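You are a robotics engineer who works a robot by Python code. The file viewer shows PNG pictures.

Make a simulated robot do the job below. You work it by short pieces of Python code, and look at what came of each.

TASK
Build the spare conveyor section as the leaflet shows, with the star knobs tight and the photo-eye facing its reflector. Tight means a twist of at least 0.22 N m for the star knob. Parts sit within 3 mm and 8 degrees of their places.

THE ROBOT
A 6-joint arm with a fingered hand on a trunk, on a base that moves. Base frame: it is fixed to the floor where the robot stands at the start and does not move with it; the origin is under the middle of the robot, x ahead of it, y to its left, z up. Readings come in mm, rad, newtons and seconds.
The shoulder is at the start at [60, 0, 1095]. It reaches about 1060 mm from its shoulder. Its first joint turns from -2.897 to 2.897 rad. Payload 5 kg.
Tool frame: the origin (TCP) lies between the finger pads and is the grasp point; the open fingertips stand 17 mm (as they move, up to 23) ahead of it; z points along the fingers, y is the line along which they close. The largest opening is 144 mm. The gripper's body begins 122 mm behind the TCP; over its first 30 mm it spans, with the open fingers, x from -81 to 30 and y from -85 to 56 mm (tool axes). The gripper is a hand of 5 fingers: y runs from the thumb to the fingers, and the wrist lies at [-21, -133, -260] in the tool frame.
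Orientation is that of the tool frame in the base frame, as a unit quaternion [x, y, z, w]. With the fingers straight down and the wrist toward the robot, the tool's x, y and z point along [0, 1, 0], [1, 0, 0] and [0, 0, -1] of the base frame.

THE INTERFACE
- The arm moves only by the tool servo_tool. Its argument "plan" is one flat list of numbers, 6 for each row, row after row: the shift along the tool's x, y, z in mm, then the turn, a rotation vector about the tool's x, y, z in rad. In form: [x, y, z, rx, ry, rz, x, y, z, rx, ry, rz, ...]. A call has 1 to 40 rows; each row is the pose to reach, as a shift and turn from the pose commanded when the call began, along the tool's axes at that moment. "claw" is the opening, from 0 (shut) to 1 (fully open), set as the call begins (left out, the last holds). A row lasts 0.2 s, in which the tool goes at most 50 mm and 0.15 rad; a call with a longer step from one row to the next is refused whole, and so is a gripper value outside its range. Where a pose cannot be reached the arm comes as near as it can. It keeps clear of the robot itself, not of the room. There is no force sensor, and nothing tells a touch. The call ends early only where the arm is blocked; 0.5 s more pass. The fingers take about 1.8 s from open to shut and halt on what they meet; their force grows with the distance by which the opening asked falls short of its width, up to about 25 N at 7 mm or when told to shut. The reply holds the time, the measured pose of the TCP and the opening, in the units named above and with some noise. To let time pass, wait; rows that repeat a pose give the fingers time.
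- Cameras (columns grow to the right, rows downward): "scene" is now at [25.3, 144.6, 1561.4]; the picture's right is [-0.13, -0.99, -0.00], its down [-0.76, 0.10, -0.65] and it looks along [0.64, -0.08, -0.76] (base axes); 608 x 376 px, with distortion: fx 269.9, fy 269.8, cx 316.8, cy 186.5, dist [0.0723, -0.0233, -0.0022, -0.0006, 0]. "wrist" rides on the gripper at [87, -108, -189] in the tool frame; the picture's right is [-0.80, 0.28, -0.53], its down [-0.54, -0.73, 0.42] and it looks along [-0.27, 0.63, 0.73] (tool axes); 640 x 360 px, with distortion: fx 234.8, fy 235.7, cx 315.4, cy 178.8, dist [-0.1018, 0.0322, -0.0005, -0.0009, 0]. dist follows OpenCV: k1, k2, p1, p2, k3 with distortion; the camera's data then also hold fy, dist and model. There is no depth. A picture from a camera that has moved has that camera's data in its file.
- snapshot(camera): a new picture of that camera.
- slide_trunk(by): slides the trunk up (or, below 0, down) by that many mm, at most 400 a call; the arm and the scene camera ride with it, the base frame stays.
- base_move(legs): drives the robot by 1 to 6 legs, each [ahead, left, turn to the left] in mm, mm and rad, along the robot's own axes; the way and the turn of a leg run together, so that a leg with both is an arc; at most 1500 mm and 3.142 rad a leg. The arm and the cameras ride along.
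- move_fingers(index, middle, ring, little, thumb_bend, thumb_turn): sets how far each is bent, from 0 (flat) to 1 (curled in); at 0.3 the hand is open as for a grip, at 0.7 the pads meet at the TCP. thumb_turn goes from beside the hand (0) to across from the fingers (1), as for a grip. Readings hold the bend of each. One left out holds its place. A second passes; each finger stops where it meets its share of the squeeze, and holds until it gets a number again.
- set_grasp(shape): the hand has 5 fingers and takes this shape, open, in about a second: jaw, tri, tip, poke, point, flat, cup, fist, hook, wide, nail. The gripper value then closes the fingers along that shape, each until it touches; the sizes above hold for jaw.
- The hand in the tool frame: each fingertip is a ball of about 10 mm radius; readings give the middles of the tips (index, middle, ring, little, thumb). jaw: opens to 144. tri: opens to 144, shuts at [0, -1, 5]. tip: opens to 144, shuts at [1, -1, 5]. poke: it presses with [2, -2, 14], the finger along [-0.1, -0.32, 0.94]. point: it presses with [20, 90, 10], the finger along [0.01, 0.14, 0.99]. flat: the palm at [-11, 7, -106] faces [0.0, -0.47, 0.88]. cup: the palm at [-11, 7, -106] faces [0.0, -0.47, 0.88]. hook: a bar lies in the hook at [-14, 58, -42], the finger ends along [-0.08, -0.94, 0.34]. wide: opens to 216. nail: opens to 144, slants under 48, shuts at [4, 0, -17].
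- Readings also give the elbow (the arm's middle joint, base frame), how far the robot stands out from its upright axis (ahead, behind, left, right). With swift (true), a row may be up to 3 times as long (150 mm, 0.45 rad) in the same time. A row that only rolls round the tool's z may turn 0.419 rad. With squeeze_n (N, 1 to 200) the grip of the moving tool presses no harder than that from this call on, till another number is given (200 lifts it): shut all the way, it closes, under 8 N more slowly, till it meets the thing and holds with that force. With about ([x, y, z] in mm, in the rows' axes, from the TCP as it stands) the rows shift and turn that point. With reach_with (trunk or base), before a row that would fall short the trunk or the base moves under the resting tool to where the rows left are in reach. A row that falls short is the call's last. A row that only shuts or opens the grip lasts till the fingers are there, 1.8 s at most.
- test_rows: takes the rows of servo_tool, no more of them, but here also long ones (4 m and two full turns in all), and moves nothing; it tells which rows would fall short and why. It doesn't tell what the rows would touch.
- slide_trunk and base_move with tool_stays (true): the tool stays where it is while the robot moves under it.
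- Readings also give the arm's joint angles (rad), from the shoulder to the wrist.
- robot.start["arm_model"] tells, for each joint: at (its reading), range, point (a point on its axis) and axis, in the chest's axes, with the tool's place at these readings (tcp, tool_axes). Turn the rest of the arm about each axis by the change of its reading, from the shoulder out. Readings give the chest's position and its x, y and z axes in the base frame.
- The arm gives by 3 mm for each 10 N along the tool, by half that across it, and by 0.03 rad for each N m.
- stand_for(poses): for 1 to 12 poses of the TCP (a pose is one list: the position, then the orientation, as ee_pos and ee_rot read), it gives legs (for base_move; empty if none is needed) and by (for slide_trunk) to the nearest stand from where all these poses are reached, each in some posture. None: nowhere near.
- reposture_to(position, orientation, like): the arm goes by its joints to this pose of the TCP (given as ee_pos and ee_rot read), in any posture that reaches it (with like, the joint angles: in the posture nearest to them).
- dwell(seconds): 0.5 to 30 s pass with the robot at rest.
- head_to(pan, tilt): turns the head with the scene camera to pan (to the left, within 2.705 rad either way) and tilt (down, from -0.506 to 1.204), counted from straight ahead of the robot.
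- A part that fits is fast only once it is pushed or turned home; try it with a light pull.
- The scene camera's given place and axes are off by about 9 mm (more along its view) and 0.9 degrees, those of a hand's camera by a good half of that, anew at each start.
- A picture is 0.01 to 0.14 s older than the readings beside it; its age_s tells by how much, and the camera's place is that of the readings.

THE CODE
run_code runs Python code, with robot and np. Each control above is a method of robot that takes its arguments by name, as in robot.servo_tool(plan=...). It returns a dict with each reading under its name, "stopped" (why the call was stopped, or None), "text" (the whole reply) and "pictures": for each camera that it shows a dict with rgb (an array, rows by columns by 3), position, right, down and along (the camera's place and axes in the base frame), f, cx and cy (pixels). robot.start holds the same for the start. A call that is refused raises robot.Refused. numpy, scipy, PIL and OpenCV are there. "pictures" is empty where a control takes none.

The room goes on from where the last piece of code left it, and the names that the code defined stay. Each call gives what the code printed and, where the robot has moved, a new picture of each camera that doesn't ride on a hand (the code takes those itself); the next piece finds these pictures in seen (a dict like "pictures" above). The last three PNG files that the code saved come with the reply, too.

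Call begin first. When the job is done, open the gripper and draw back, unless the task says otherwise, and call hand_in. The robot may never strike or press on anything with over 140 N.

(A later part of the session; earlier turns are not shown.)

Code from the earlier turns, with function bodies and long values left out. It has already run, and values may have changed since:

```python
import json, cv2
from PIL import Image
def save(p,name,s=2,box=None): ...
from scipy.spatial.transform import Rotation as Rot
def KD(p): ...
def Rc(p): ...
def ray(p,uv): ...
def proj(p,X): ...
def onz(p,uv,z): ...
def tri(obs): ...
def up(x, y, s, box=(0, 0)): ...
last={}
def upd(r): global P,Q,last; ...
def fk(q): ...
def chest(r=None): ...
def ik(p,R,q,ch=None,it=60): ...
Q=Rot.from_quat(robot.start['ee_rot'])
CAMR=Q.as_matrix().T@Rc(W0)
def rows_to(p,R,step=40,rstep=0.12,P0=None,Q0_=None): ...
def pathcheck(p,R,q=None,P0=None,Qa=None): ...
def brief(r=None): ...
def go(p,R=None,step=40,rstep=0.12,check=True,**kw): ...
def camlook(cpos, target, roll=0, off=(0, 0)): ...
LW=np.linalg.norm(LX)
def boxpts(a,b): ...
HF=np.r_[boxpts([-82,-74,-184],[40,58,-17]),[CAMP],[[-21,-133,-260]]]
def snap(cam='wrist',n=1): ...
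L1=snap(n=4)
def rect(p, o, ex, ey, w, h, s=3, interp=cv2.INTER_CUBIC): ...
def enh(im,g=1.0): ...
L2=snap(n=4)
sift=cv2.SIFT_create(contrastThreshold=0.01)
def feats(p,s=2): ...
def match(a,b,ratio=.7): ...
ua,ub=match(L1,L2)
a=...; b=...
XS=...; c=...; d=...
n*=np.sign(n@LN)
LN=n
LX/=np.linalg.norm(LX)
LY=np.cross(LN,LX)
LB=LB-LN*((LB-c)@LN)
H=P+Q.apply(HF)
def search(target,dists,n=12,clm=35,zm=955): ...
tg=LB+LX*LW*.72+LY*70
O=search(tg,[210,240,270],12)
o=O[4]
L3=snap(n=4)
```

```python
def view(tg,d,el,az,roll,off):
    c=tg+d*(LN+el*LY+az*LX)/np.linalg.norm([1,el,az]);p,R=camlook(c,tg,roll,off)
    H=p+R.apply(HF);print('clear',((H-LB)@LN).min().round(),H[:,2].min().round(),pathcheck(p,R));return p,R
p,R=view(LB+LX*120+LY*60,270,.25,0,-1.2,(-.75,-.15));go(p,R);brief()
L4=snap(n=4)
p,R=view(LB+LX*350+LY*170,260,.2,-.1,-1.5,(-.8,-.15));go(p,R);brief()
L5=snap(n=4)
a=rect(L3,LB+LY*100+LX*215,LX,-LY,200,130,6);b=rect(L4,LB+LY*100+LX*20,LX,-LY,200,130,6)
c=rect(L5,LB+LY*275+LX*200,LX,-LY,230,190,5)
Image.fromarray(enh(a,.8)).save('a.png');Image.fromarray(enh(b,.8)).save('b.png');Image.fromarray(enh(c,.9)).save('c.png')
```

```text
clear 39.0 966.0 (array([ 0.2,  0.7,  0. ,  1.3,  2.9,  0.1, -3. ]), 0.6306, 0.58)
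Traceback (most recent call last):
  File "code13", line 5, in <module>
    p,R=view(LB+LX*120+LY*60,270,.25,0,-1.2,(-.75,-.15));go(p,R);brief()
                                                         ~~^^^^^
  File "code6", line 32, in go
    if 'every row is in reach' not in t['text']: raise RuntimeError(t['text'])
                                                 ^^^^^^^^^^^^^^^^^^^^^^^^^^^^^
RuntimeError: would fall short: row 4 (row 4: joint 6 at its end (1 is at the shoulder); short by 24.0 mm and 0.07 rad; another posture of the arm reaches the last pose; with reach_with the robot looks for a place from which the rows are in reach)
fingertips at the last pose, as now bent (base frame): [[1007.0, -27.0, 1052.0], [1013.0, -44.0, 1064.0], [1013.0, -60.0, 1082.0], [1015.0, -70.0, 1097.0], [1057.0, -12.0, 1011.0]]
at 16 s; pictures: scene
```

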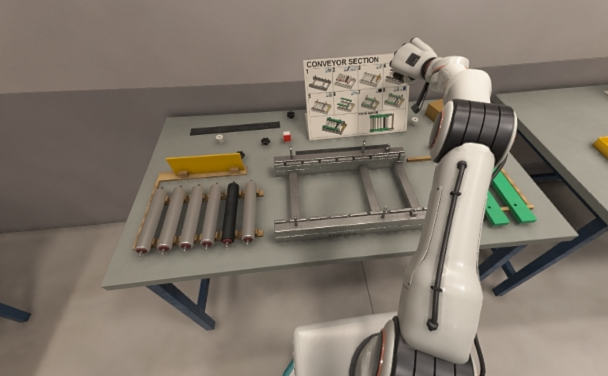

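```python
p,R=view(LB+LX*350+LY*170,260,.2,0,-1.5,(-.8,-.15));go(p,R);brief()
L5=snap(n=4)
p,R=view(LB+LX*130+LY*60,285,.25,.25,-1.2,(-.65,-.2))
try:
    go(p,R);brief()
except Exception as e: print(e)
L4=snap(n=4)
a=rect(L3,LB+LY*100+LX*215,LX,-LY,200,130,6);b=rect(L4,LB+LY*100+LX*20,LX,-LY,200,130,6)
c=rect(L5,LB+LY*275+LX*200,LX,-LY,230,190,5)
Image.fromarray(enh(a,.8)).save('a.png');Image.fromarray(enh(b,.8)).save('b.png');Image.fromarray(enh(c,.9)).save('c.png')
```

```text
clear 37.0 1079.0 (array([ 0.4,  1.1,  0. ,  0.4,  0.7,  0.5, -2. ]), 0.0595, 0.29)
Traceback (most recent call last):
  File "code14", line 2, in <module>
    p,R=view(LB+LX*350+LY*170,260,.2,0,-1.5,(-.8,-.15));go(p,R);brief()
                                                        ~~^^^^^
  File "code6", line 32, in go
    if 'every row is in reach' not in t['text']: raise RuntimeError(t['text'])
                                                 ^^^^^^^^^^^^^^^^^^^^^^^^^^^^^
RuntimeError: would fall short: row 3 (row 3: the arm is stretched; short by 16.0 mm and 0.017 rad; no clear posture reaches the last pose from here; it does with the base 100.0 mm ahead and 0.0 to the left; with reach_with the robot looks for a place from which the rows are in reach)
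fingertips at the last pose, as now bent (base frame): [[1118.0, -201.0, 1157.0], [1125.0, -213.0, 1172.0], [1125.0, -226.0, 1194.0], [1127.0, -232.0, 1211.0], [1170.0, -184.0, 1119.0]]
at 16 s; pictures: scene
```

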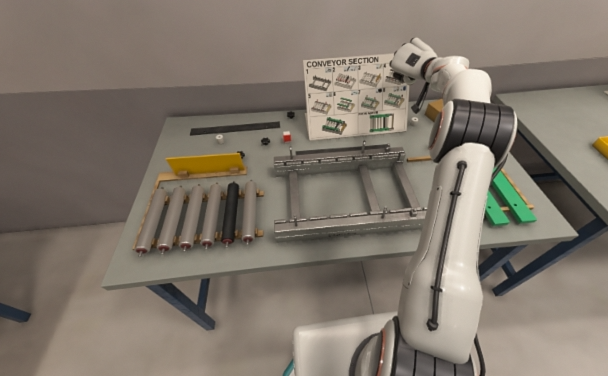

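```python
def viewbest(tg,ds,clm=35):
    for d in ds:
      for el,az in [(0,0),(.1,0),(.2,0),(.1,.2),(.2,.2),(.2,.35)]:
        for roll in (-1.5,-1.2,-1.8):
          for off in [(-.8,-.15),(-.65,-.15),(-.9,0)]:
            c=tg+d*(LN+el*LY+az*LX)/np.linalg.norm([1,el,az]);p,R=camlook(c,tg,roll,off)
            H=p+R.apply(HF)
            if ((H-LB)@LN).min()<clm or H[:,2].min()<958: continue
            q,e,j=pathcheck(p,R)
            if e<1e-3 and j<.35 and abs(q[6])<2.95: print(d,el,az,roll,off);return p,R
go(*viewbest(LB+LX*350+LY*170,[250,270,290]));brief();L5=snap(n=4)
go(*viewbest(LB+LX*130+LY*60,[260,280,300]));brief();L4=snap(n=4)
a=rect(L3,LB+LY*100+LX*215,LX,-LY,200,130,6);b=rect(L4,LB+LY*100+LX*20,LX,-LY,200,130,6)
c=rect(L5,LB+LY*275+LX*200,LX,-LY,230,190,5)
Image.fromarray(enh(a,.8)).save('a.png');Image.fromarray(enh(b,.8)).save('b.png');Image.fromarray(enh(c,.9)).save('c.png')
```

```text
250 0 0 -1.5 (-0.65, -0.15)
t 16.9 pos [1165.4, -233.3, 1094.3] w 0.0 q [0.468, 1.031, 0.0, 0.735, 1.374, 0.461, -2.635] 
260 0.2 0.35 -1.2 (-0.9, 0)
t 19.0 pos [1108.6, -25.1, 1017.3] w 0.0 q [0.347, 0.97, 0.0, 1.033, 1.581, 0.815, -2.911]
at 19 s; pictures: scene, a.png, b.png, c.png
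```

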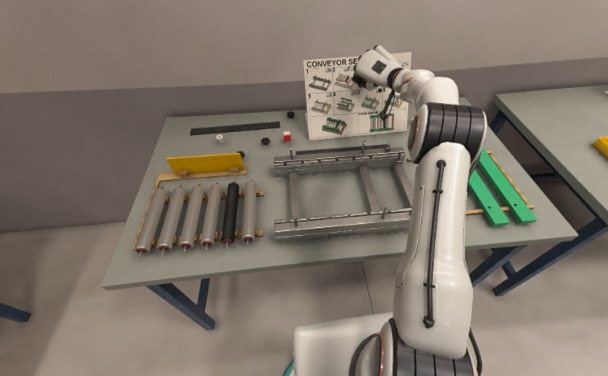

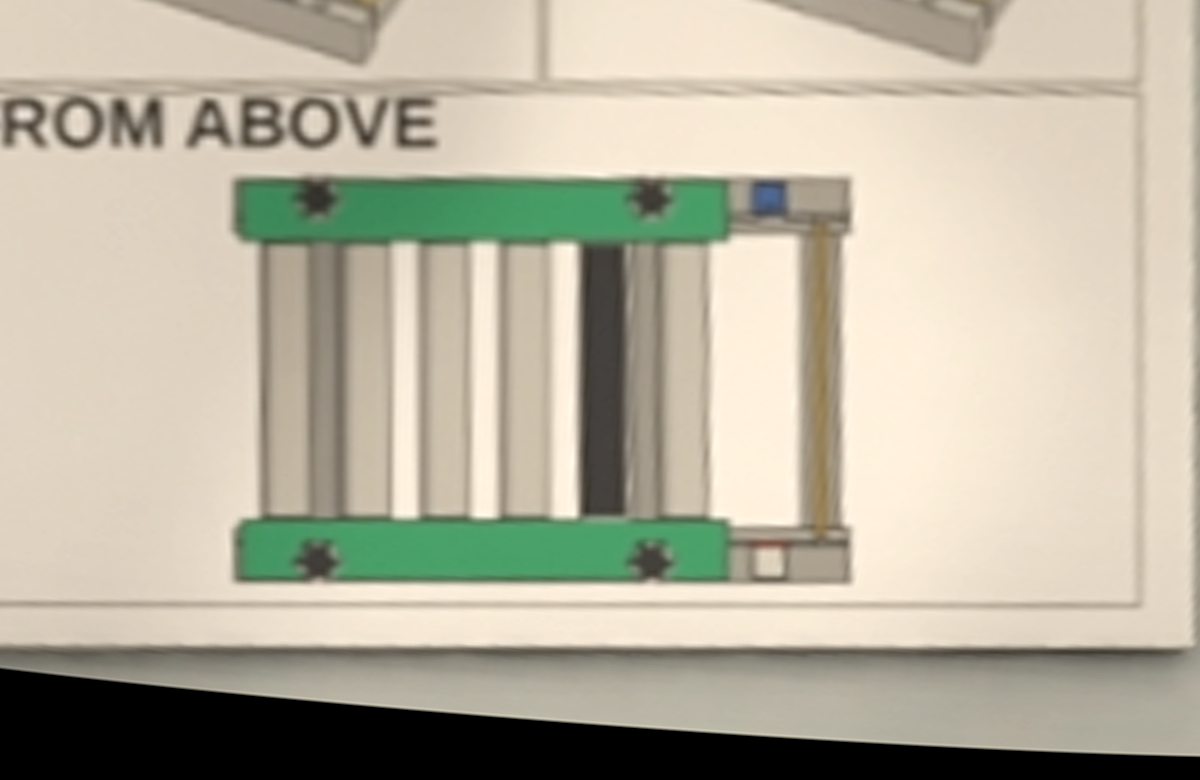

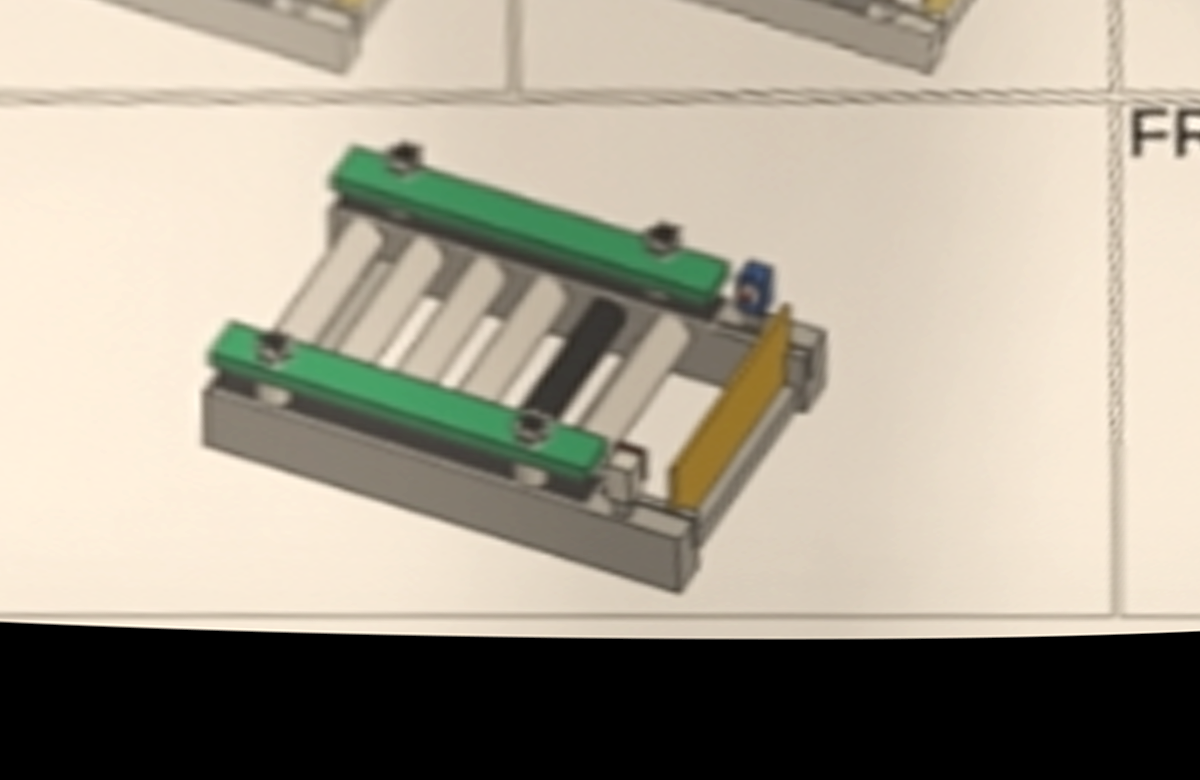

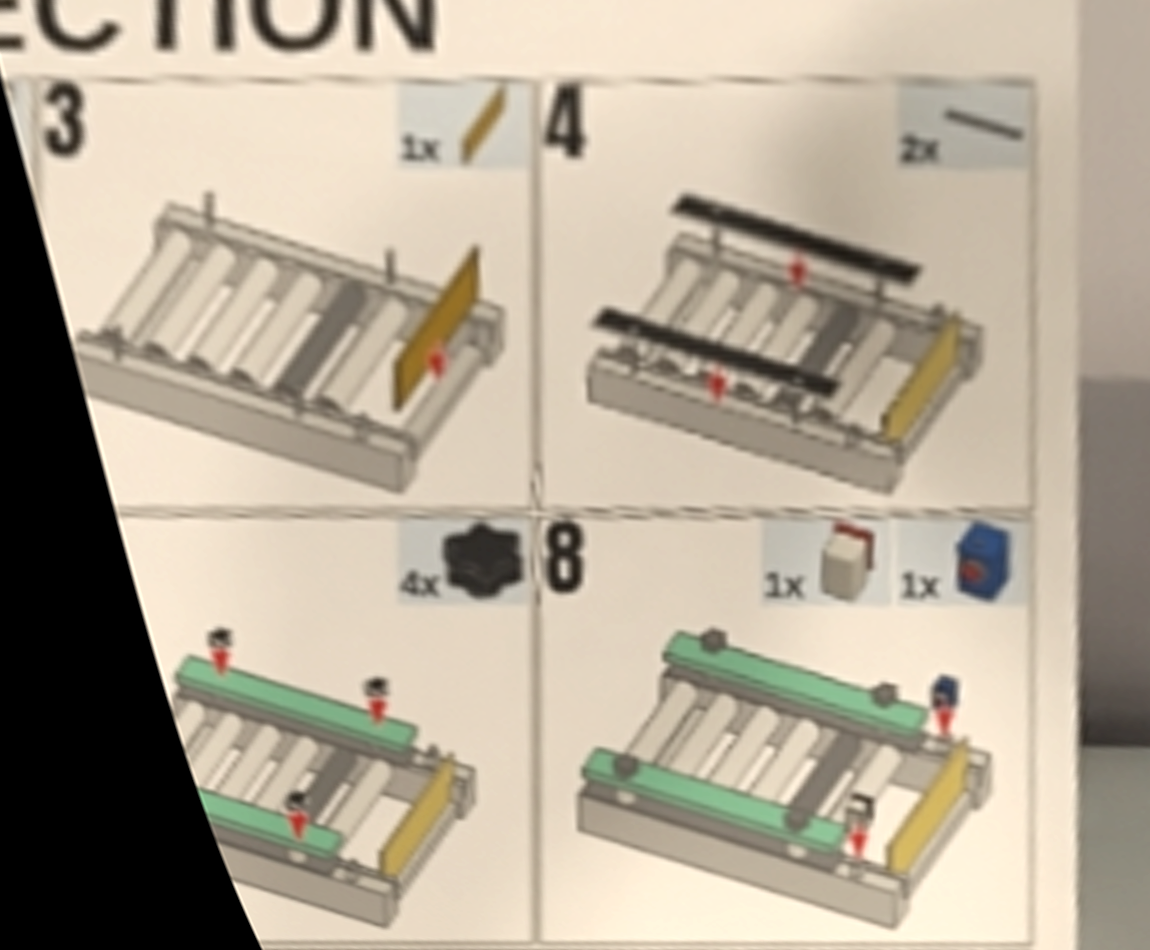

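```python
TH=0.247
U=np.array([np.cos(TH),np.sin(TH),0]);V=np.array([-np.sin(TH),np.cos(TH),0]);Z=np.array([0,0,1.])
def T(u,v,z): return U*u+V*v+Z*z
def toT(p): p=np.array(p,float);return np.stack([p@U,p@V,p[...,2]],-1)
def Rd(yaw=0,pitch=0,roll=0):
    # tool z down, tool y along table depth turned by yaw (left +); pitch>0 swings the fingers forward (about tool x), roll about tool y
    a=TH+yaw
    R=Rot.from_matrix(np.array([[-np.sin(a),np.cos(a),0],[np.cos(a),np.sin(a),0],[0,0,-1]]).T)
    return R*Rot.from_rotvec([-pitch,0,0])*Rot.from_rotvec([0,roll,0])
go(P+LN*120)
print(toT(P))
print(pathcheck(T(800,-150,1060),Rd(0,0)))
go(T(800,-150,1060),Rd(0,0));brief()
SV=[snap(n=3)]
save(SV[-1],'a.png',2)
for u,v in [(600,-150),(850,-150),(1050,-150),(600,300),(600,-600),(900,300),(900,-600)]:
    s=''
    for sg in (1,-1):
        q,e=ik(T(u,v,900),Rd(np.arctan2(v+146,u-140)),last['joint angles']);y0=np.arctan2(v+146,u-140);y=y0
        while e<1e-3 and abs(y-y0)<3.3:
            y+=sg*.05;qn,e=ik(T(u,v,900),Rd(y),q)
            if np.abs(qn-q).max()>.5: break
            q=qn
        s+=' %.2f %s'%(y,q.round(1).tolist())
    print(u,v,s)
```

```text
[ 966.2 -297.3 1080.3]
(array([ 0.1,  0.2,  0. ,  1.7, -0.1,  0.7, -0.3]), 0.0002, 0.33)
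t 23.2 pos [809.1, 49.5, 1056.1] w 0.0 q [0.056, 0.234, 0.0, 1.714, -0.119, 0.616, -0.232] 
600 -150  2.14 [0.2, 0.5, 0.0, 1.7, -0.1, 1.7, -3.0] -0.06 [0.1, -0.0, 0.0, 2.5, 0.7, 0.1, -0.8]
850 -150  1.79 [0.2, 1.3, 0.0, 0.3, -0.2, 2.2, -2.7] -2.11 [-0.1, 1.4, 0.0, 0.2, -1.6, 2.6, 1.1]
1050 -150  -0.00 [0.0, 1.5, 0.0, 0.0, -0.3, 1.2, -0.3] -0.00 [0.0, 1.5, 0.0, 0.0, -0.3, 1.2, -0.3]
600 300  2.92 [-0.6, 1.1, 0.0, 0.8, -0.3, 2.2, -3.0] -2.03 [-0.8, 1.2, 0.0, 0.5, -1.5, 2.9, 1.5]
600 -600  1.32 [0.9, 1.1, 0.0, 0.7, -0.3, 2.2, -3.0] -3.53 [0.7, 1.2, 0.0, 0.4, -1.5, 2.8, 1.5]
900 300  0.93 [-0.4, 1.4, 0.0, 0.2, 0.0, 1.2, -0.9] -0.22 [-0.6, 1.4, 0.0, 0.2, -0.9, 1.4, 0.6]
900 -600  -0.19 [0.6, 1.3, 0.0, 0.3, 0.0, 1.1, -0.8] -1.19 [0.5, 1.4, 0.0, 0.1, -0.8, 1.3, 0.5]
at 23 s; pictures: scene, a.png
```

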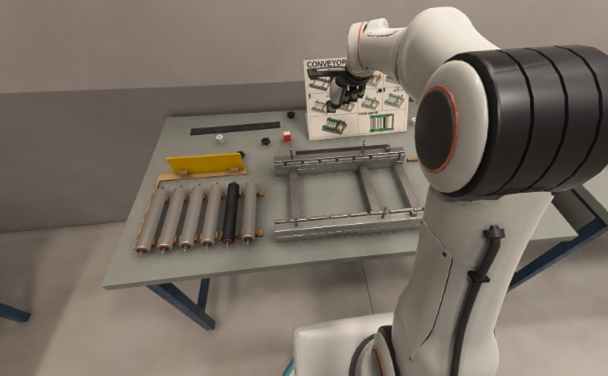

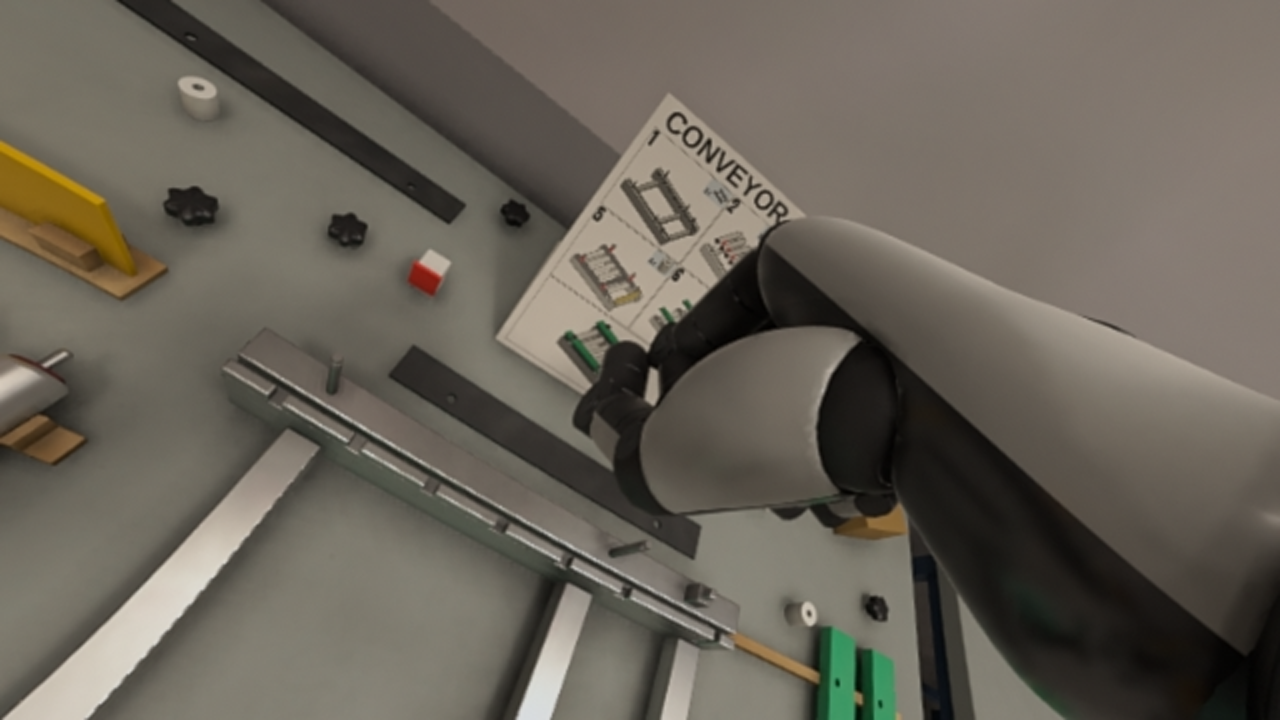

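```python
def trygo(p,R,**kw):
    q,e,j=pathcheck(p,R)
    if e>2e-3 or j>.6: print('no path',toT(p),q,e,j);return False
    try: go(p,R,**kw);return True
    except RuntimeError as ex: print(str(ex)[:200]);return False
for (u,v,z,y,pi,ro) in [(860,-250,1050,-.4,0,0),(860,-350,1040,-.8,0,0),(850,-200,1050,-1.2,0,0),(900,-350,1060,-.6,.4,0),(880,-300,1060,-.4,.3,-.4),(860,-300,1060,-.3,.2,.4),(850,-400,1040,-.2,0,0),(830,-450,1030,.3,0,0),(800,-400,1030,.8,0,0),(750,-200,1030,1.3,0,0),(780,0,1020,1.3,0,0),(850,50,1020,.6,0,0),(850,100,1020,0,0,0),(800,50,1020,-.8,0,0)]:
    if trygo(T(u,v,z),Rd(y,pi,ro)): SV.append(snap(n=3))
brief()
def sheet(ps,name,cols=3,s=1,ids=None):
    ims=[(p['rgb'] if isinstance(p,dict) else p).copy() for p in ps]
    if s!=1: ims=[cv2.resize(i,None,fx=s,fy=s,interpolation=cv2.INTER_CUBIC if s>1 else cv2.INTER_AREA) for i in ims]
    h=max(i.shape[0] for i in ims);w=max(i.shape[1] for i in ims)
    rows=-(-len(ims)//cols);o=np.zeros((rows*h,cols*w,3),np.uint8)
    for k,i in enumerate(ims):
        i=np.ascontiguousarray(i)
        cv2.putText(i,str(ids[k] if ids is not None else k),(3,14),0,.5,(255,255,0),1)
        o[k//cols*h:k//cols*h+i.shape[0],k%cols*w:k%cols*w+i.shape[1]]=i
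    Image.fromarray(o).save(name)
sheet(SV,'a.png',3,.8)
```

```text
t 46.0 pos [760.7, 245.5, 1018.8] w 0.0 q [-0.459, 0.52, 0.0, 1.4, -1.063, 1.304, 1.196]
at 46 s; pictures: scene, a.png
```

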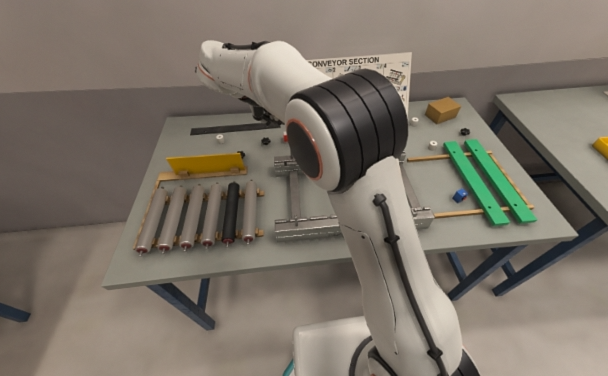

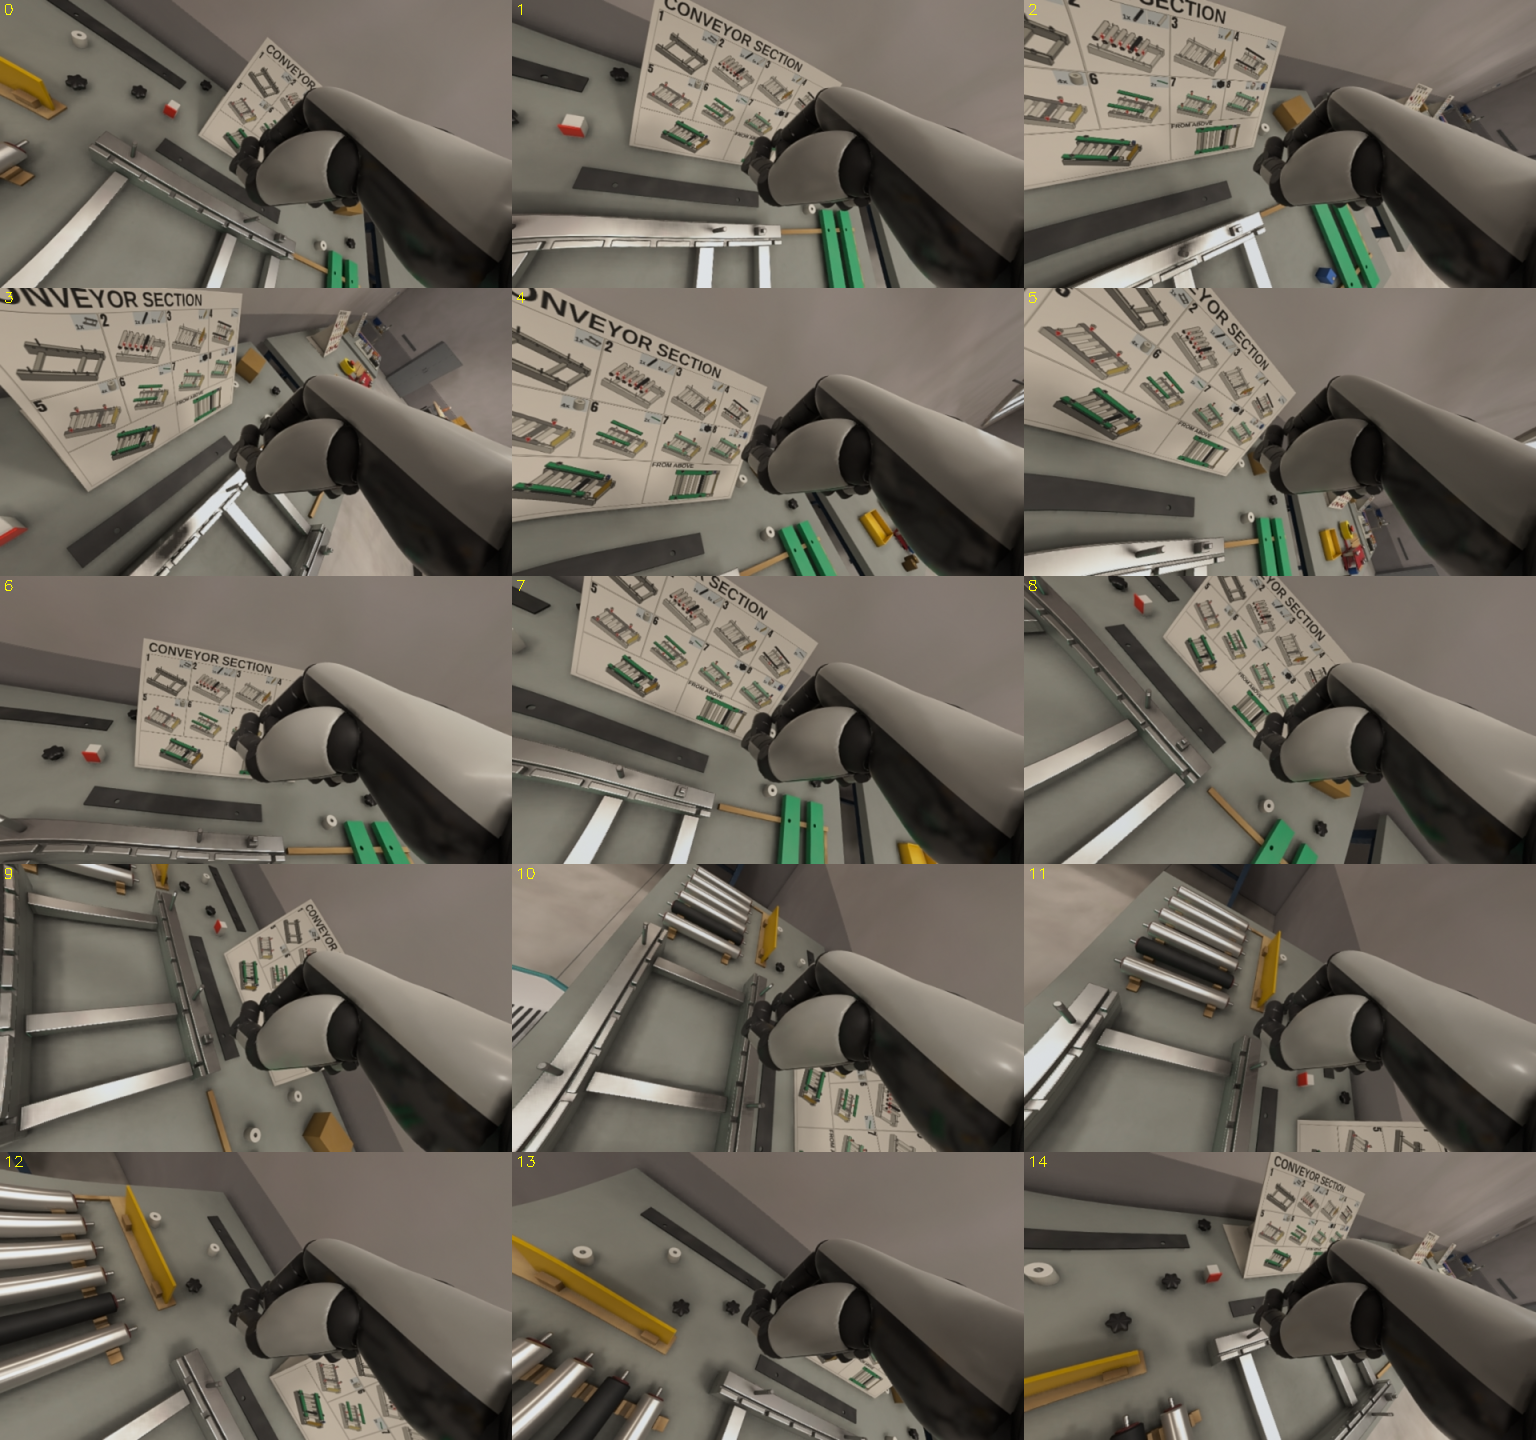

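```python
from scipy.optimize import least_squares
CV=[L1,L2,L3,L4,L5]+SV
hm=np.zeros((360,640),np.uint8)
cv2.fillPoly(hm,[np.array([[280,205],[300,165],[330,150],[385,102],[420,104],[640,190],[640,360],[520,360],[440,270],[320,265]])],255)
def rays(p,uv):
    K,D=KD(p)
    n=cv2.undistortPointsIter(np.array(uv,float).reshape(-1,1,2),K,D,None,None,(3,50,1e-9)).reshape(-1,2)
    return np.c_[n,np.ones(len(n))]
RF=[]
o0=LB+LY*290-LX*0
for p in CV:
    im=rect(p,o0,LX,-LY,430,305,2)
    pm=dict(p);pm['rgb']=255-hm;m=cv2.erode((rect(pm,o0,LX,-LY,430,305,2)>250).astype(np.uint8),np.ones((15,15)))
    k,d=sift.detectAndCompute(cv2.cvtColor(enh(im),cv2.COLOR_RGB2GRAY),m)
    xy=np.array([x.pt for x in k]).reshape(-1,2)-.25
    RF.append((xy,d,proj(p,o0+xy[:,:1]/2*LX-xy[:,1:]/2*LY) if len(xy) else None))
PAIRS=[]
for i in range(len(CV)):
    for j in range(i):
        if RF[i][1] is None or RF[j][1] is None or len(RF[i][0])<10 or len(RF[j][0])<10: continue
        m=[x for x,y in cv2.BFMatcher().knnMatch(RF[i][1],RF[j][1],k=2) if x.distance<.75*y.distance]
        a=np.array([x.queryIdx for x in m],int);b=np.array([x.trainIdx for x in m],int)
        ok=np.linalg.norm(RF[i][0][a]-RF[j][0][b],axis=1)<60;a=a[ok];b=b[ok]
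        if len(a)<15: continue
        Hh,inl=cv2.findHomography(RF[i][0][a],RF[j][0][b],cv2.RANSAC,1.5)
        inl=np.where(inl.ravel()>0)[0]
        if len(inl)<14: continue
        inl=np.random.RandomState(0).permutation(inl)[:40]
        PAIRS.append((i,j,rays(CV[i],RF[i][2][a[inl]]),rays(CV[j],RF[j][2][b[inl]])))
print(len(PAIRS),np.bincount([x for p in PAIRS for x in p[:2]]))
def campose(p,x):
    R=Rc(p);return p['position']+R@x[:3],R@Rot.from_rotvec(x[3:6]).as_matrix()
def res(x,pv=False):
    n=LN+x[6]*LX+x[7]*LY;c0=LB+LX*215+LY*140+LN*x[8];out=[]
    cp=[campose(p,x[:6]+(x[9+6*k:15+6*k] if pv else 0)) for k,p in enumerate(CV)]
    for i,j,a,b in PAIRS:
        o,R=cp[i];d=a@R.T;X=o+d*(((c0-o)@n)/(d@n))[:,None]
        o,R=cp[j];c=(X-o)@R;out.append(((c[:,:2]/c[:,2:]-b[:,:2])*235).ravel())
    if pv: out.append((x[9:].reshape(-1,6)/np.array([.3]*3+[.001]*3)*1.0).ravel())
    return np.concatenate(out)
print('before',res(np.zeros(9)).std())
s=least_squares(res,np.zeros(9),loss='soft_l1',x_scale=[1,1,1,.003,.003,.003,.01,.01,1])
print(res(s.x).std(),s.x.round(4).tolist())
s2=least_squares(res,np.r_[s.x,np.zeros(6*len(CV))],args=(True,),x_scale='jac',max_nfev=8)
print(res(s2.x,True).std(),s2.x[:9].round(4).tolist(),s2.x[9:].reshape(-1,6).std(0).round(4).tolist())
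```

```text
151 [17 18 16 18 12 14 18 17 18 17 17 18 17 17 16 15  5 16  0 16]
before 2.699016138013461
1.2129827922969754 [2.8333, 2.1757, 1.9035, 0.0058, -0.0003, -0.0012, 0.0109, -0.0102, -3.4915]
0.28156187153498086 [1.8828, 2.1932, 2.3776, 0.0045, 0.0014, 0.0002, 0.0027, -0.0053, -3.1806] [0.203, 0.496, 0.3393, 0.0017, 0.001, 0.0013]
at 46 s; pictures: none, as the robot has not moved
```

```python
for k,p in enumerate(CV):
    cp=p['Q'].inv().apply(p['position']-p['P']);cr=Rot.from_matrix(CAMR.T@p['Q'].as_matrix().T@Rc(p)).as_rotvec()*1000
    ch=chest(p['last']);t,Rm,_,_=fk(p['last']['joint angles']);t=ch[0]+ch[1]@t;Rm=ch[1]@Rm
    print(k,cp,cr,'fk',t-p['P'],Rot.from_matrix(Rm@p['Q'].as_matrix().T).as_rotvec()*1000,'pv',s2.x[9+6*k:15+6*k]*[1,1,1,1e3,1e3,1e3],p['age_s'])
r=upd(robot.dwell(seconds=1));brief();p=snap();print(p['position'],SV[-1]['position'],p['along'].tolist(),SV[-1]['along'].tolist())
```

```text
0 [  87.8 -106.8 -187.6] [4.  5.9 3. ] fk [ 0.7  2.  -0. ] [-0.3 -3.7  1.8] pv [-0.2  1.  -0.1 -1.6 -1.5 -1.7] 0.096
1 [  87.1 -107.9 -188.1] [5.  4.  2.9] fk [-0.   1.3  0.7] [ 2.1 -3.6  1.6] pv [-0.   0.4 -0.3 -1.2 -0.4 -0.4] 0.092
2 [  87.8 -108.2 -188.6] [ 2.1  5.2 -0.7] fk [-0.9  1.2  0.1] [-0.1 -1.9 -0.8] pv [-0.3  0.5 -0.3 -0.2 -0.9  0.8] 0.085
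3 [  87.4 -109.6 -187.8] [3.8 2.  1.8] fk [ 0.   1.5 -0. ] [2.4 0.4 2.3] pv [ 0.1 -0.5  0.7  0.6  0.3  1.4] 0.075
4 [  88.4 -109.2 -186.8] [2.4 3.8 1.3] fk [ 0.2  1.4 -1. ] [ 0.4 -1.1 -0.8] pv [-0.1 -0.8  0.   1.8 -0.4  0.7] 0.081
5 [  86.1 -106.7 -187.3] [ 1.1  2.1 -1.3] fk [-0.1  0.1  0.5] [-1.1  0.8  1.9] pv [-0.1 -0.2 -0.3  1.4 -0.8  0.4] 0.099
6 [  85.6 -108.3 -186.3] [ 2.3  0.9 -0.6] fk [-0.4 -0.7  0.5] [-0.3 -1.3  2.9] pv [ 0.1 -0.8 -0.7  2.9 -0.3  2. ] 0.092
7 [  88.4 -106.5 -188.6] [2.4 3.3 2. ] fk [-0.7  0.   1. ] [-1.7 -1.6 -0.9] pv [ 0.1  0.8 -0.3 -3.1 -0.2  0.2] 0.071
8 [  86.6 -107.  -189.6] [ 1.2  1.7 -0.6] fk [-0.6 -0.6  2.2] [-0.6 -0.8  0.6] pv [-0.3 -0.1 -0.   2.   1.4  0.9] 0.101
9 [  85.9 -107.6 -186.8] [3.3 0.9 3. ] fk [-0.1 -1.8  0.4] [ 1.8 -0.7 -1.7] pv [-0.1  0.2  0.5 -1.   0.6 -1.6] 0.096
10 [  87.7 -108.6 -187.3] [ 3.   3.  -1.5] fk [-0.9 -0.6  0.7] [-0.7 -1.3 -0.4] pv [ 0.3  0.   0.3 -1.2  1.6  1.4] 0.074
11 [  87.1 -107.2 -188.4] [1.2 2.7 0.5] fk [-0.7 -0.7  0.9] [ 0.1 -0.8 -1.3] pv [ 0.3  0.4 -0.1 -1.7  1.   1.1] 0.079
12 [  87.7 -108.1 -188.3] [0.8 3.1 0.4] fk [-0.5  0.   1.5] [-1.4 -1.5  0.5] pv [-0.3 -0.6  0.7  1.9  0.7  1.1] 0.079
13 [  88.8 -107.2 -188.7] [2.3 0.1 1.8] fk [-1.8  0.9  2.2] [ 0.9 -0.  -0.6] pv [ 0.3  0.5 -0.3 -0.8  1.2 -0.9] 0.075
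14 [  88.8 -109.  -187.4] [ 2.7  4.5 -1.8] fk [-1.6 -0.2  0.6] [-1.6 -2.5  0.1] pv [-0.1 -0.2  0.3 -0.7  0.9 -0.2] 0.104
15 [  86.7 -108.1 -187.6] [-1.9  3.3  2. ] fk [-0.5 -1.   0.8] [-1.3  0.5 -2.7] pv [ 0.3 -0.5 -0.2  1.   0.6 -3.5] 0.099
16 [  87.2 -107.6 -187.8] [1.  2.4 1.1] fk [-0.7  0.6  0.6] [-1.2 -0.6 -0.1] pv [ 0.1 -0.1 -0.   0.3  0.1 -0.8] 0.076
17 [  86.6 -106.8 -187.7] [5.6 3.9 2.1] fk [-0.2  1.4  0.5] [-0.1 -4.1  1.8] pv [-0.3  0.4  0.  -2.5 -2.7  0. ] 0.088
18 [  88.9 -108.4 -189.2] [2.8 2.8 0.3] fk [-2.4  1.  -0.2] [ 0.7 -0.6  0.6] pv [ 0. -0.  0.  0. -0.  0.] 0.1
19 [  88.1 -107.1 -185.8] [0.1 2.6 0.7] fk [-1.5 -0.2 -0.6] [ 0.7  1.2 -1.2] pv [ 0.2 -0.3 -0.1  2.3 -1.2 -1. ] 0.078
t 47.0 pos [761.9, 244.9, 1015.6] w 0.0 q [-0.459, 0.525, 0.0, 1.393, -1.063, 1.311, 1.183] 
[ 713.9  378.2 1205.2] [ 714.2  375.8 1204.8] [0.396, -0.556, -0.7308] [0.3971, -0.5536, -0.732]
at 47 s; pictures: scene
```

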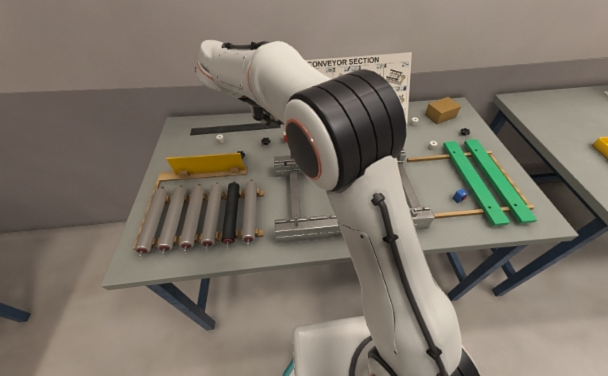

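```python
def fkp(r=None):
    r=r or last
    ch=chest(r);t,Rm,_,_=fk(r['joint angles']);return ch[0]+ch[1]@t,Rot.from_matrix(ch[1]@Rm)
def rep(tag):
    p=robot.snapshot(camera='wrist')['pictures']['wrist']
    Rt=Rc(p)@CAMR.T
    print(tag,last['t'],toT(P),'fk',toT(fkp()[0]),'cam',toT(p['position']-Rt@np.array([87.3,-107.8,-187.9])),'rot',(Rd(-.8).inv()*Q).as_rotvec()*1e3,last['chest position'])
for i in range(3): upd(robot.dwell(seconds=1));rep('dw')
for d in [(0,0,-10),(0,0,10),(10,0,0),(-10,0,0),(0,0,0),(0,0,0)]:
    upd(robot.servo_tool(plan=list(d)+[0,0,0]));rep(str(d))
    upd(robot.dwell(seconds=1));rep('   dw')
```

```text
dw 48.0 [ 798.7   51.2 1015.6] fk [ 796.1   52.1 1017.6] cam [ 798.1   53.3 1017.9] rot [-1.7 -1.  -4.4] [116.1, -119.6, 1094.7]
dw 49.0 [ 798.7   51.2 1015.6] fk [ 796.1   52.1 1017.6] cam [ 798.1   53.3 1017.9] rot [-1.7 -1.  -4.4] [116.1, -119.6, 1094.7]
dw 50.0 [ 798.7   51.2 1015.6] fk [ 796.1   52.1 1017.6] cam [ 798.1   53.3 1017.9] rot [-1.7 -1.  -4.4] [116.1, -119.6, 1094.7]
(0, 0, -10) 50.7 [ 797.6   51.6 1026.5] fk [ 797.3   52.4 1028.1] cam [ 797.6   52.1 1026.4] rot [-1.7 -1.  -1.6] [116.1, -119.6, 1094.7]
   dw 51.7 [ 797.6   51.6 1026.4] fk [ 797.3   52.4 1028.1] cam [ 797.5   52.2 1026.3] rot [-2.7  0.8 -1.6] [116.1, -119.6, 1094.7]
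(0, 0, 10) 52.4 [ 798.5   51.6 1017.2] fk [ 797.    51.1 1018.5] cam [ 798.8   50.4 1017.4] rot [-2.7  0.8 -1.6] [116.1, -119.6, 1094.7]
   dw 53.4 [ 798.6   51.7 1017.8] fk [ 797.4   51.3 1019.3] cam [ 798.8   49.9 1019.1] rot [-2.7  0.8 -1.6] [116.1, -119.6, 1094.7]
(10, 0, 0) 54.1 [ 806.7   57.3 1017.9] fk [ 804.6   57.6 1018.7] cam [ 806.9   56.6 1019.2] rot [-1.7 -1.  -1.6] [116.1, -119.6, 1094.7]
   dw 55.1 [ 806.8   57.4 1017.8] fk [ 804.5   57.5 1018. ] cam [ 807.1   56.7 1019.1] rot [-1.7 -1.  -1.6] [116.1, -119.6, 1094.7]
(-10, 0, 0) 55.7 [ 798.5   50.1 1016.4] fk [ 797.7   51.2 1017.9] cam [ 800.2   50.6 1017.7] rot [-2.7  0.8 -1.6] [116.1, -119.7, 1094.7]
   dw 56.7 [ 798.3   50.1 1016.4] fk [ 797.6   50.7 1018. ] cam [ 800.1   50.6 1017.7] rot [-1.7 -1.  -1.6] [116.1, -119.6, 1094.7]
(0, 0, 0) 56.9 [ 798.3   50.1 1016.4] fk [ 797.6   50.7 1018. ] cam [ 800.1   50.6 1017.7] rot [-1.7 -1.  -1.6] [116.1, -119.6, 1094.7]
   dw 57.9 [ 798.3   50.1 1016.4] fk [ 797.6   50.7 1018. ] cam [ 800.    50.7 1017.7] rot [-1.7 -1.  -1.6] [116.1, -119.6, 1094.7]
(0, 0, 0) 58.2 [ 798.3   50.1 1016.4] fk [ 797.6   50.7 1018. ] cam [ 800.    50.6 1017.7] rot [-1.7 -1.  -1.6] [116.1, -119.6, 1094.7]
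   dw 59.2 [ 798.3   50.1 1016.4] fk [ 797.6   50.7 1018. ] cam [ 800.    50.6 1017.7] rot [-1.7 -1.  -1.6] [116.1, -119.6, 1094.7]
at 59 s; pictures: scene
```

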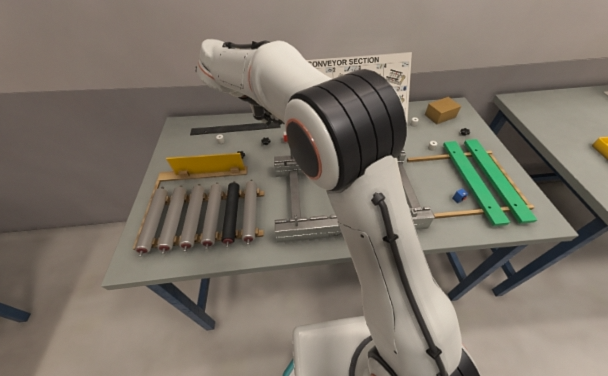

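```python
CAMR=CAMR@Rot.from_rotvec([.0023,.0029,.0008]).as_matrix();CAMP=np.array([87.3,-107.8,-187.9])
XC=np.array([1.9,2.2,2.4,0.0045,0.0014,0.0002])
FKB=np.array([-.65,.3,.65])
LOG=[]
def fuse(p):
    r=p['last'];raw=p['raw']
    Qe=Rot.from_quat(r['ee_rot']);Pe=np.array(r['ee_pos'],float)
    Pf,Qf=fkp(r);Pf=Pf-FKB
    Qc=Rot.from_matrix(Rc(raw)@CAMR.T)
    Qm=Rot.concatenate([Qe,Qf,Qc]).mean([.3,.3,.4])
    Pc=raw['position']-Qm.apply(CAMP)
    Pm=.4*Pe+.2*Pf+.4*Pc
    p['P']=Pm;p['Q']=Qm;p['est']=(Pe,Pf,Pc,Qe,Qf,Qc)
    setcam(p)
def setcam(p,x=None):
    x=XC if x is None else x
    R=p['Q'].as_matrix()@CAMR
    p['position']=p['P']+p['Q'].apply(CAMP)+R@x[:3];R=R@Rot.from_rotvec(x[3:6]).as_matrix()
    p['right'],p['down'],p['along']=R.T
def snap(cam='wrist',n=3,dw=.5):
    global P,Q
    if dw: upd(robot.dwell(seconds=dw))
    ps=[robot.snapshot(camera=cam)['pictures'][cam] for i in range(n)]
    p=dict(ps[-1]);p['raw']={k:v for k,v in p.items() if k!='rgb'}
    if n>1: p['rgb']=np.mean([x['rgb'].astype(np.float32) for x in ps],0).round().astype(np.uint8)
    p['last']={k:v for k,v in last.items() if k!='pictures'};p['cam']=cam
    if cam=='wrist':
        fuse(p);P=p['P'].copy();Q=p['Q'];LOG.append(p['est'])
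    return p
SV=[]
for (u,v,z,y,pi,ro) in [(800,50,1020,-.8,0,0),(850,100,1020,0,0,0),(850,50,1020,.6,0,0),(780,0,1020,1.3,0,0),(750,-200,1030,1.3,0,0),(800,-400,1030,.8,0,0),(850,-330,1010,.7,0,0),(830,-450,1030,.3,0,0),(850,-400,1020,-.2,0,0),(860,-300,1060,-.3,.2,.4),(880,-300,1060,-.4,.3,-.4),(900,-350,1060,-.6,.4,0),(850,-200,1050,-1.2,0,0),(860,-350,1040,-.8,0,0),(860,-250,1050,-.4,0,0),(900,-300,1060,-.3,.3,-.3),(960,-330,1060,-.3,.7,-.5),(960,-400,1050,0,.6,-.7),(960,-400,1060,.3,.9,-.7),(900,-350,1050,0,.4,-.4)]:
    if trygo(T(u,v,z),Rd(y,pi,ro)): SV.append(snap())
brief()
E=np.array([[e[0]-e[1],e[0]-e[2],e[1]-e[2]] for e in LOG]);print(E.mean(0),E.var(0).mean(1).round(2).tolist())
E=np.array([[(e[3].inv()*e[4]).as_rotvec(),(e[3].inv()*e[5]).as_rotvec(),(e[4].inv()*e[5]).as_rotvec()] for e in LOG])*1e3;print(E.mean(0),E.var(0).mean(1).round(2).tolist())
```

```text
no path [ 960. -400. 1060.] [ 0.3  0.6  0.   1.8 -2.9  1.2  2.5] 0.8138 0.19
t 96.0 pos [961.1, -118.4, 1049.6] w 0.0 q [0.236, 0.419, 0.0, 1.684, -2.15, 0.157, 1.721] 
[[ 0.1  0.3  0.1]
 [ 0.3 -0.1 -0.4]
 [ 0.1 -0.4 -0.5]] [0.69, 0.69, 0.86]
[[-0.6 -0.3  0.1]
 [ 0.1 -0.2 -0.6]
 [ 0.7  0.  -0.7]] [1.56, 2.13, 1.14]
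at 96 s; pictures: scene
```

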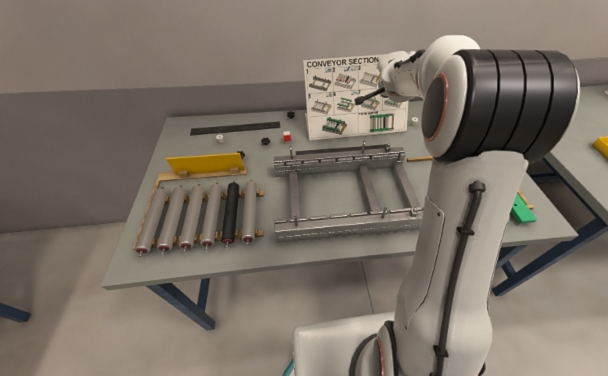

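```python
CV=SV
RF=[]
for p in CV:
    im=rect(p,o0,LX,-LY,430,305,2)
    pm=dict(p);pm['rgb']=255-hm;m=cv2.erode((rect(pm,o0,LX,-LY,430,305,2)>250).astype(np.uint8),np.ones((15,15)))
    k,d=sift.detectAndCompute(cv2.cvtColor(enh(im),cv2.COLOR_RGB2GRAY),m)
    xy=np.array([x.pt for x in k]).reshape(-1,2)-.25
    RF.append((xy,d,proj(p,o0+xy[:,:1]/2*LX-xy[:,1:]/2*LY) if len(xy) else None))
PAIRS=[]
for i in range(len(CV)):
    for j in range(i):
        if RF[i][1] is None or RF[j][1] is None or len(RF[i][0])<10 or len(RF[j][0])<10: continue
        m=[x for x,y in cv2.BFMatcher().knnMatch(RF[i][1],RF[j][1],k=2) if x.distance<.75*y.distance]
        a=np.array([x.queryIdx for x in m],int);b=np.array([x.trainIdx for x in m],int)
        ok=np.linalg.norm(RF[i][0][a]-RF[j][0][b],axis=1)<60;a=a[ok];b=b[ok]
        if len(a)<15: continue
        Hh,inl=cv2.findHomography(RF[i][0][a],RF[j][0][b],cv2.RANSAC,1.5)
        inl=np.where(inl.ravel()>0)[0]
        if len(inl)<14: continue
        inl=np.random.RandomState(0).permutation(inl)[:40]
        PAIRS.append((i,j,rays(CV[i],RF[i][2][a[inl]]),rays(CV[j],RF[j][2][b[inl]])))
print(len(PAIRS),np.bincount([x for p in PAIRS for x in p[:2]]))
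print('before',res(np.zeros(9)).std())
s=least_squares(res,np.zeros(9),loss='soft_l1',x_scale=[1,1,1,.003,.003,.003,.01,.01,1])
print(res(s.x).std(),s.x.round(4).tolist())
s2=least_squares(res,np.r_[s.x,np.zeros(6*len(CV))],args=(True,),x_scale='jac',max_nfev=8)
print(res(s2.x,True).std(),s2.x[:9].round(4).tolist(),s2.x[9:].reshape(-1,6).std(0).round(4).tolist())
print(np.sqrt(np.diag(np.linalg.inv(s2.jac.T@s2.jac)))[:9].round(4).tolist())
```

```text
138 [16  0 16  4 15 15 15 16 16 16 16 16 17 16 17 17 16 15 17]
before 0.8981049156675339
0.46289087610436136 [-0.6144, -0.3487, 0.9006, -0.0004, 0.0005, 0.0013, 0.0003, -0.0037, -3.4583]
0.1870784623284185 [-0.1753, -0.4024, 0.5385, -0.0004, -0.0005, 0.0006, 0.0031, -0.0059, -3.6318] [0.1853, 0.1577, 0.1587, 0.0006, 0.0005, 0.0005]
[0.2961, 0.2961, 0.2638, 0.0006, 0.0007, 0.0006, 0.0011, 0.0009, 0.3967]
at 96 s; pictures: none, as the robot has not moved
```

```python
XC=XC+[-.35,-.38,.7,-.0004,0,.0009]
for p in SV: setcam(p)
for (u,v,z,y,pi,ro) in [(850,-300,1020,0,0,0),(850,-100,990,0,-.25,0),(850,-250,990,0,-.25,0),(850,-400,990,0,-.25,0),(850,-450,990,-.6,-.25,0),(800,-600,970,-.6,-.25,0),(650,-650,970,-.6,-.3,0),(550,-620,970,-.6,-.4,0),(580,-450,990,-.3,-.4,0),(580,-280,990,0,-.4,0),(580,-100,990,0,-.4,0),(560,100,970,.3,-.4,0),(560,280,970,.5,-.3,0),(720,250,990,.3,-.3,0),(750,80,990,.2,-.3,0),(900,50,990,.2,0,0)]:
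    if trygo(T(u,v,z),Rd(y,pi,ro)): SV.append(snap())
brief();print(len(SV))
sheet(SV[19:],'a.png',3,.8,ids=range(19,99))
```

```text
no path [ 850. -300. 1020.] [ 0.3  0.5  0.   1.4  0.1  0.7 -0.7] 0.0001 0.93
no path [ 850. -100.  990.] [-0.   0.6  0.   1.2 -0.3  1.  -0.2] 0.0001 0.78
no path [ 850. -250.  990.] [ 0.2  0.7  0.   1.2 -0.2  1.1 -0.5] 0.0001 0.86
no path [ 850. -400.  990.] [ 0.4  0.8  0.   0.9 -0.2  1.2 -0.8] 0.0001 0.97
no path [ 850. -450.  990.] [ 0.4  0.8  0.   0.9 -0.4  1.2 -0.1] 0.0001 0.66
no path [ 800. -600.  970.] [ 0.6  1.   0.   0.6 -0.3  1.3 -0.4] 0.0001 0.65
no path [ 650. -650.  970.] [ 0.8  0.7  0.   1.1 -0.2  1.1 -0.6] 0.0002 0.67
no path [ 550. -620.  970.] [ 0.9  0.5  0.   1.4 -0.2  1.1 -0.7] 0.0001 0.61
no path [ 580. -450.  990.] [ 0.7  0.3  0.   1.7 -0.2  1.  -0.7] 0.0002 0.74
no path [ 580. -280.  990.] [ 0.4  0.1  0.   2.  -0.1  1.  -0.7] 0.0002 0.72
t 110.1 pos [861.1, 266.2, 990.0] w 0.0 q [-0.215, 0.649, 0.0, 1.267, -0.204, 0.67, -0.12] 
25
at 110 s; pictures: scene, a.png
```

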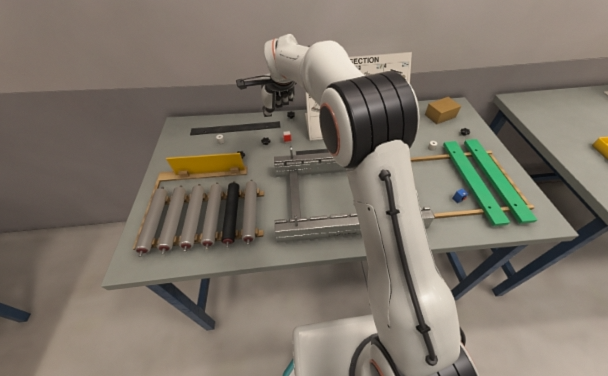

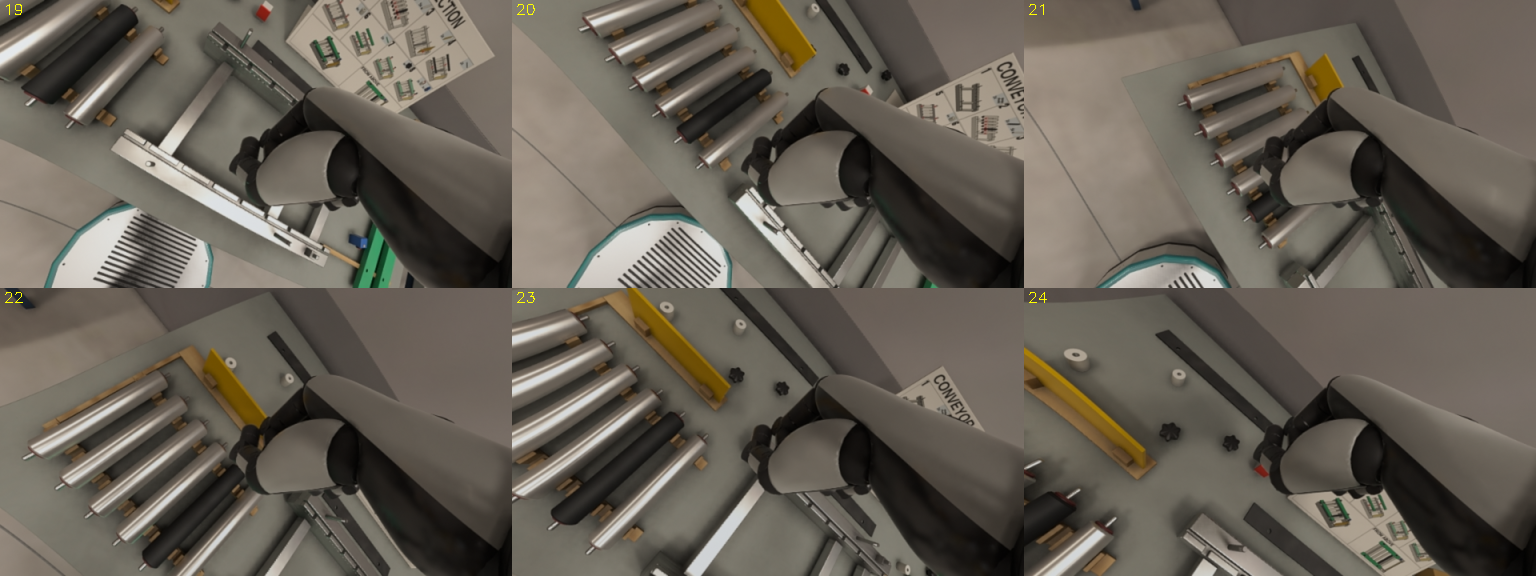

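```python
for (u,v,z,y,pi,ro) in [(850,-100,990,0,-.25,0),(850,-250,990,0,-.25,0),(850,-400,990,0,-.25,0),(850,-450,990,-.6,-.25,0),(820,-580,970,-.6,-.25,0),(650,-650,970,-.6,-.3,0),(550,-620,970,-.6,-.4,0),(560,-560,950,-.8,-.4,0),(580,-450,990,-.3,-.4,0),(580,-280,990,0,-.4,0)]:
    if trygo(T(u,v,z),Rd(y,pi,ro)): SV.append(snap())
brief();print(len(SV))
sheet(SV[25:],'a.png',3,.8,ids=range(25,99))
```

```text
t 128.8 pos [632.2, -131.6, 991.9] w 0.0 q [0.374, 0.079, 0.0, 1.988, -0.154, 0.997, -0.7] 
35
at 129 s; pictures: scene, a.png
```

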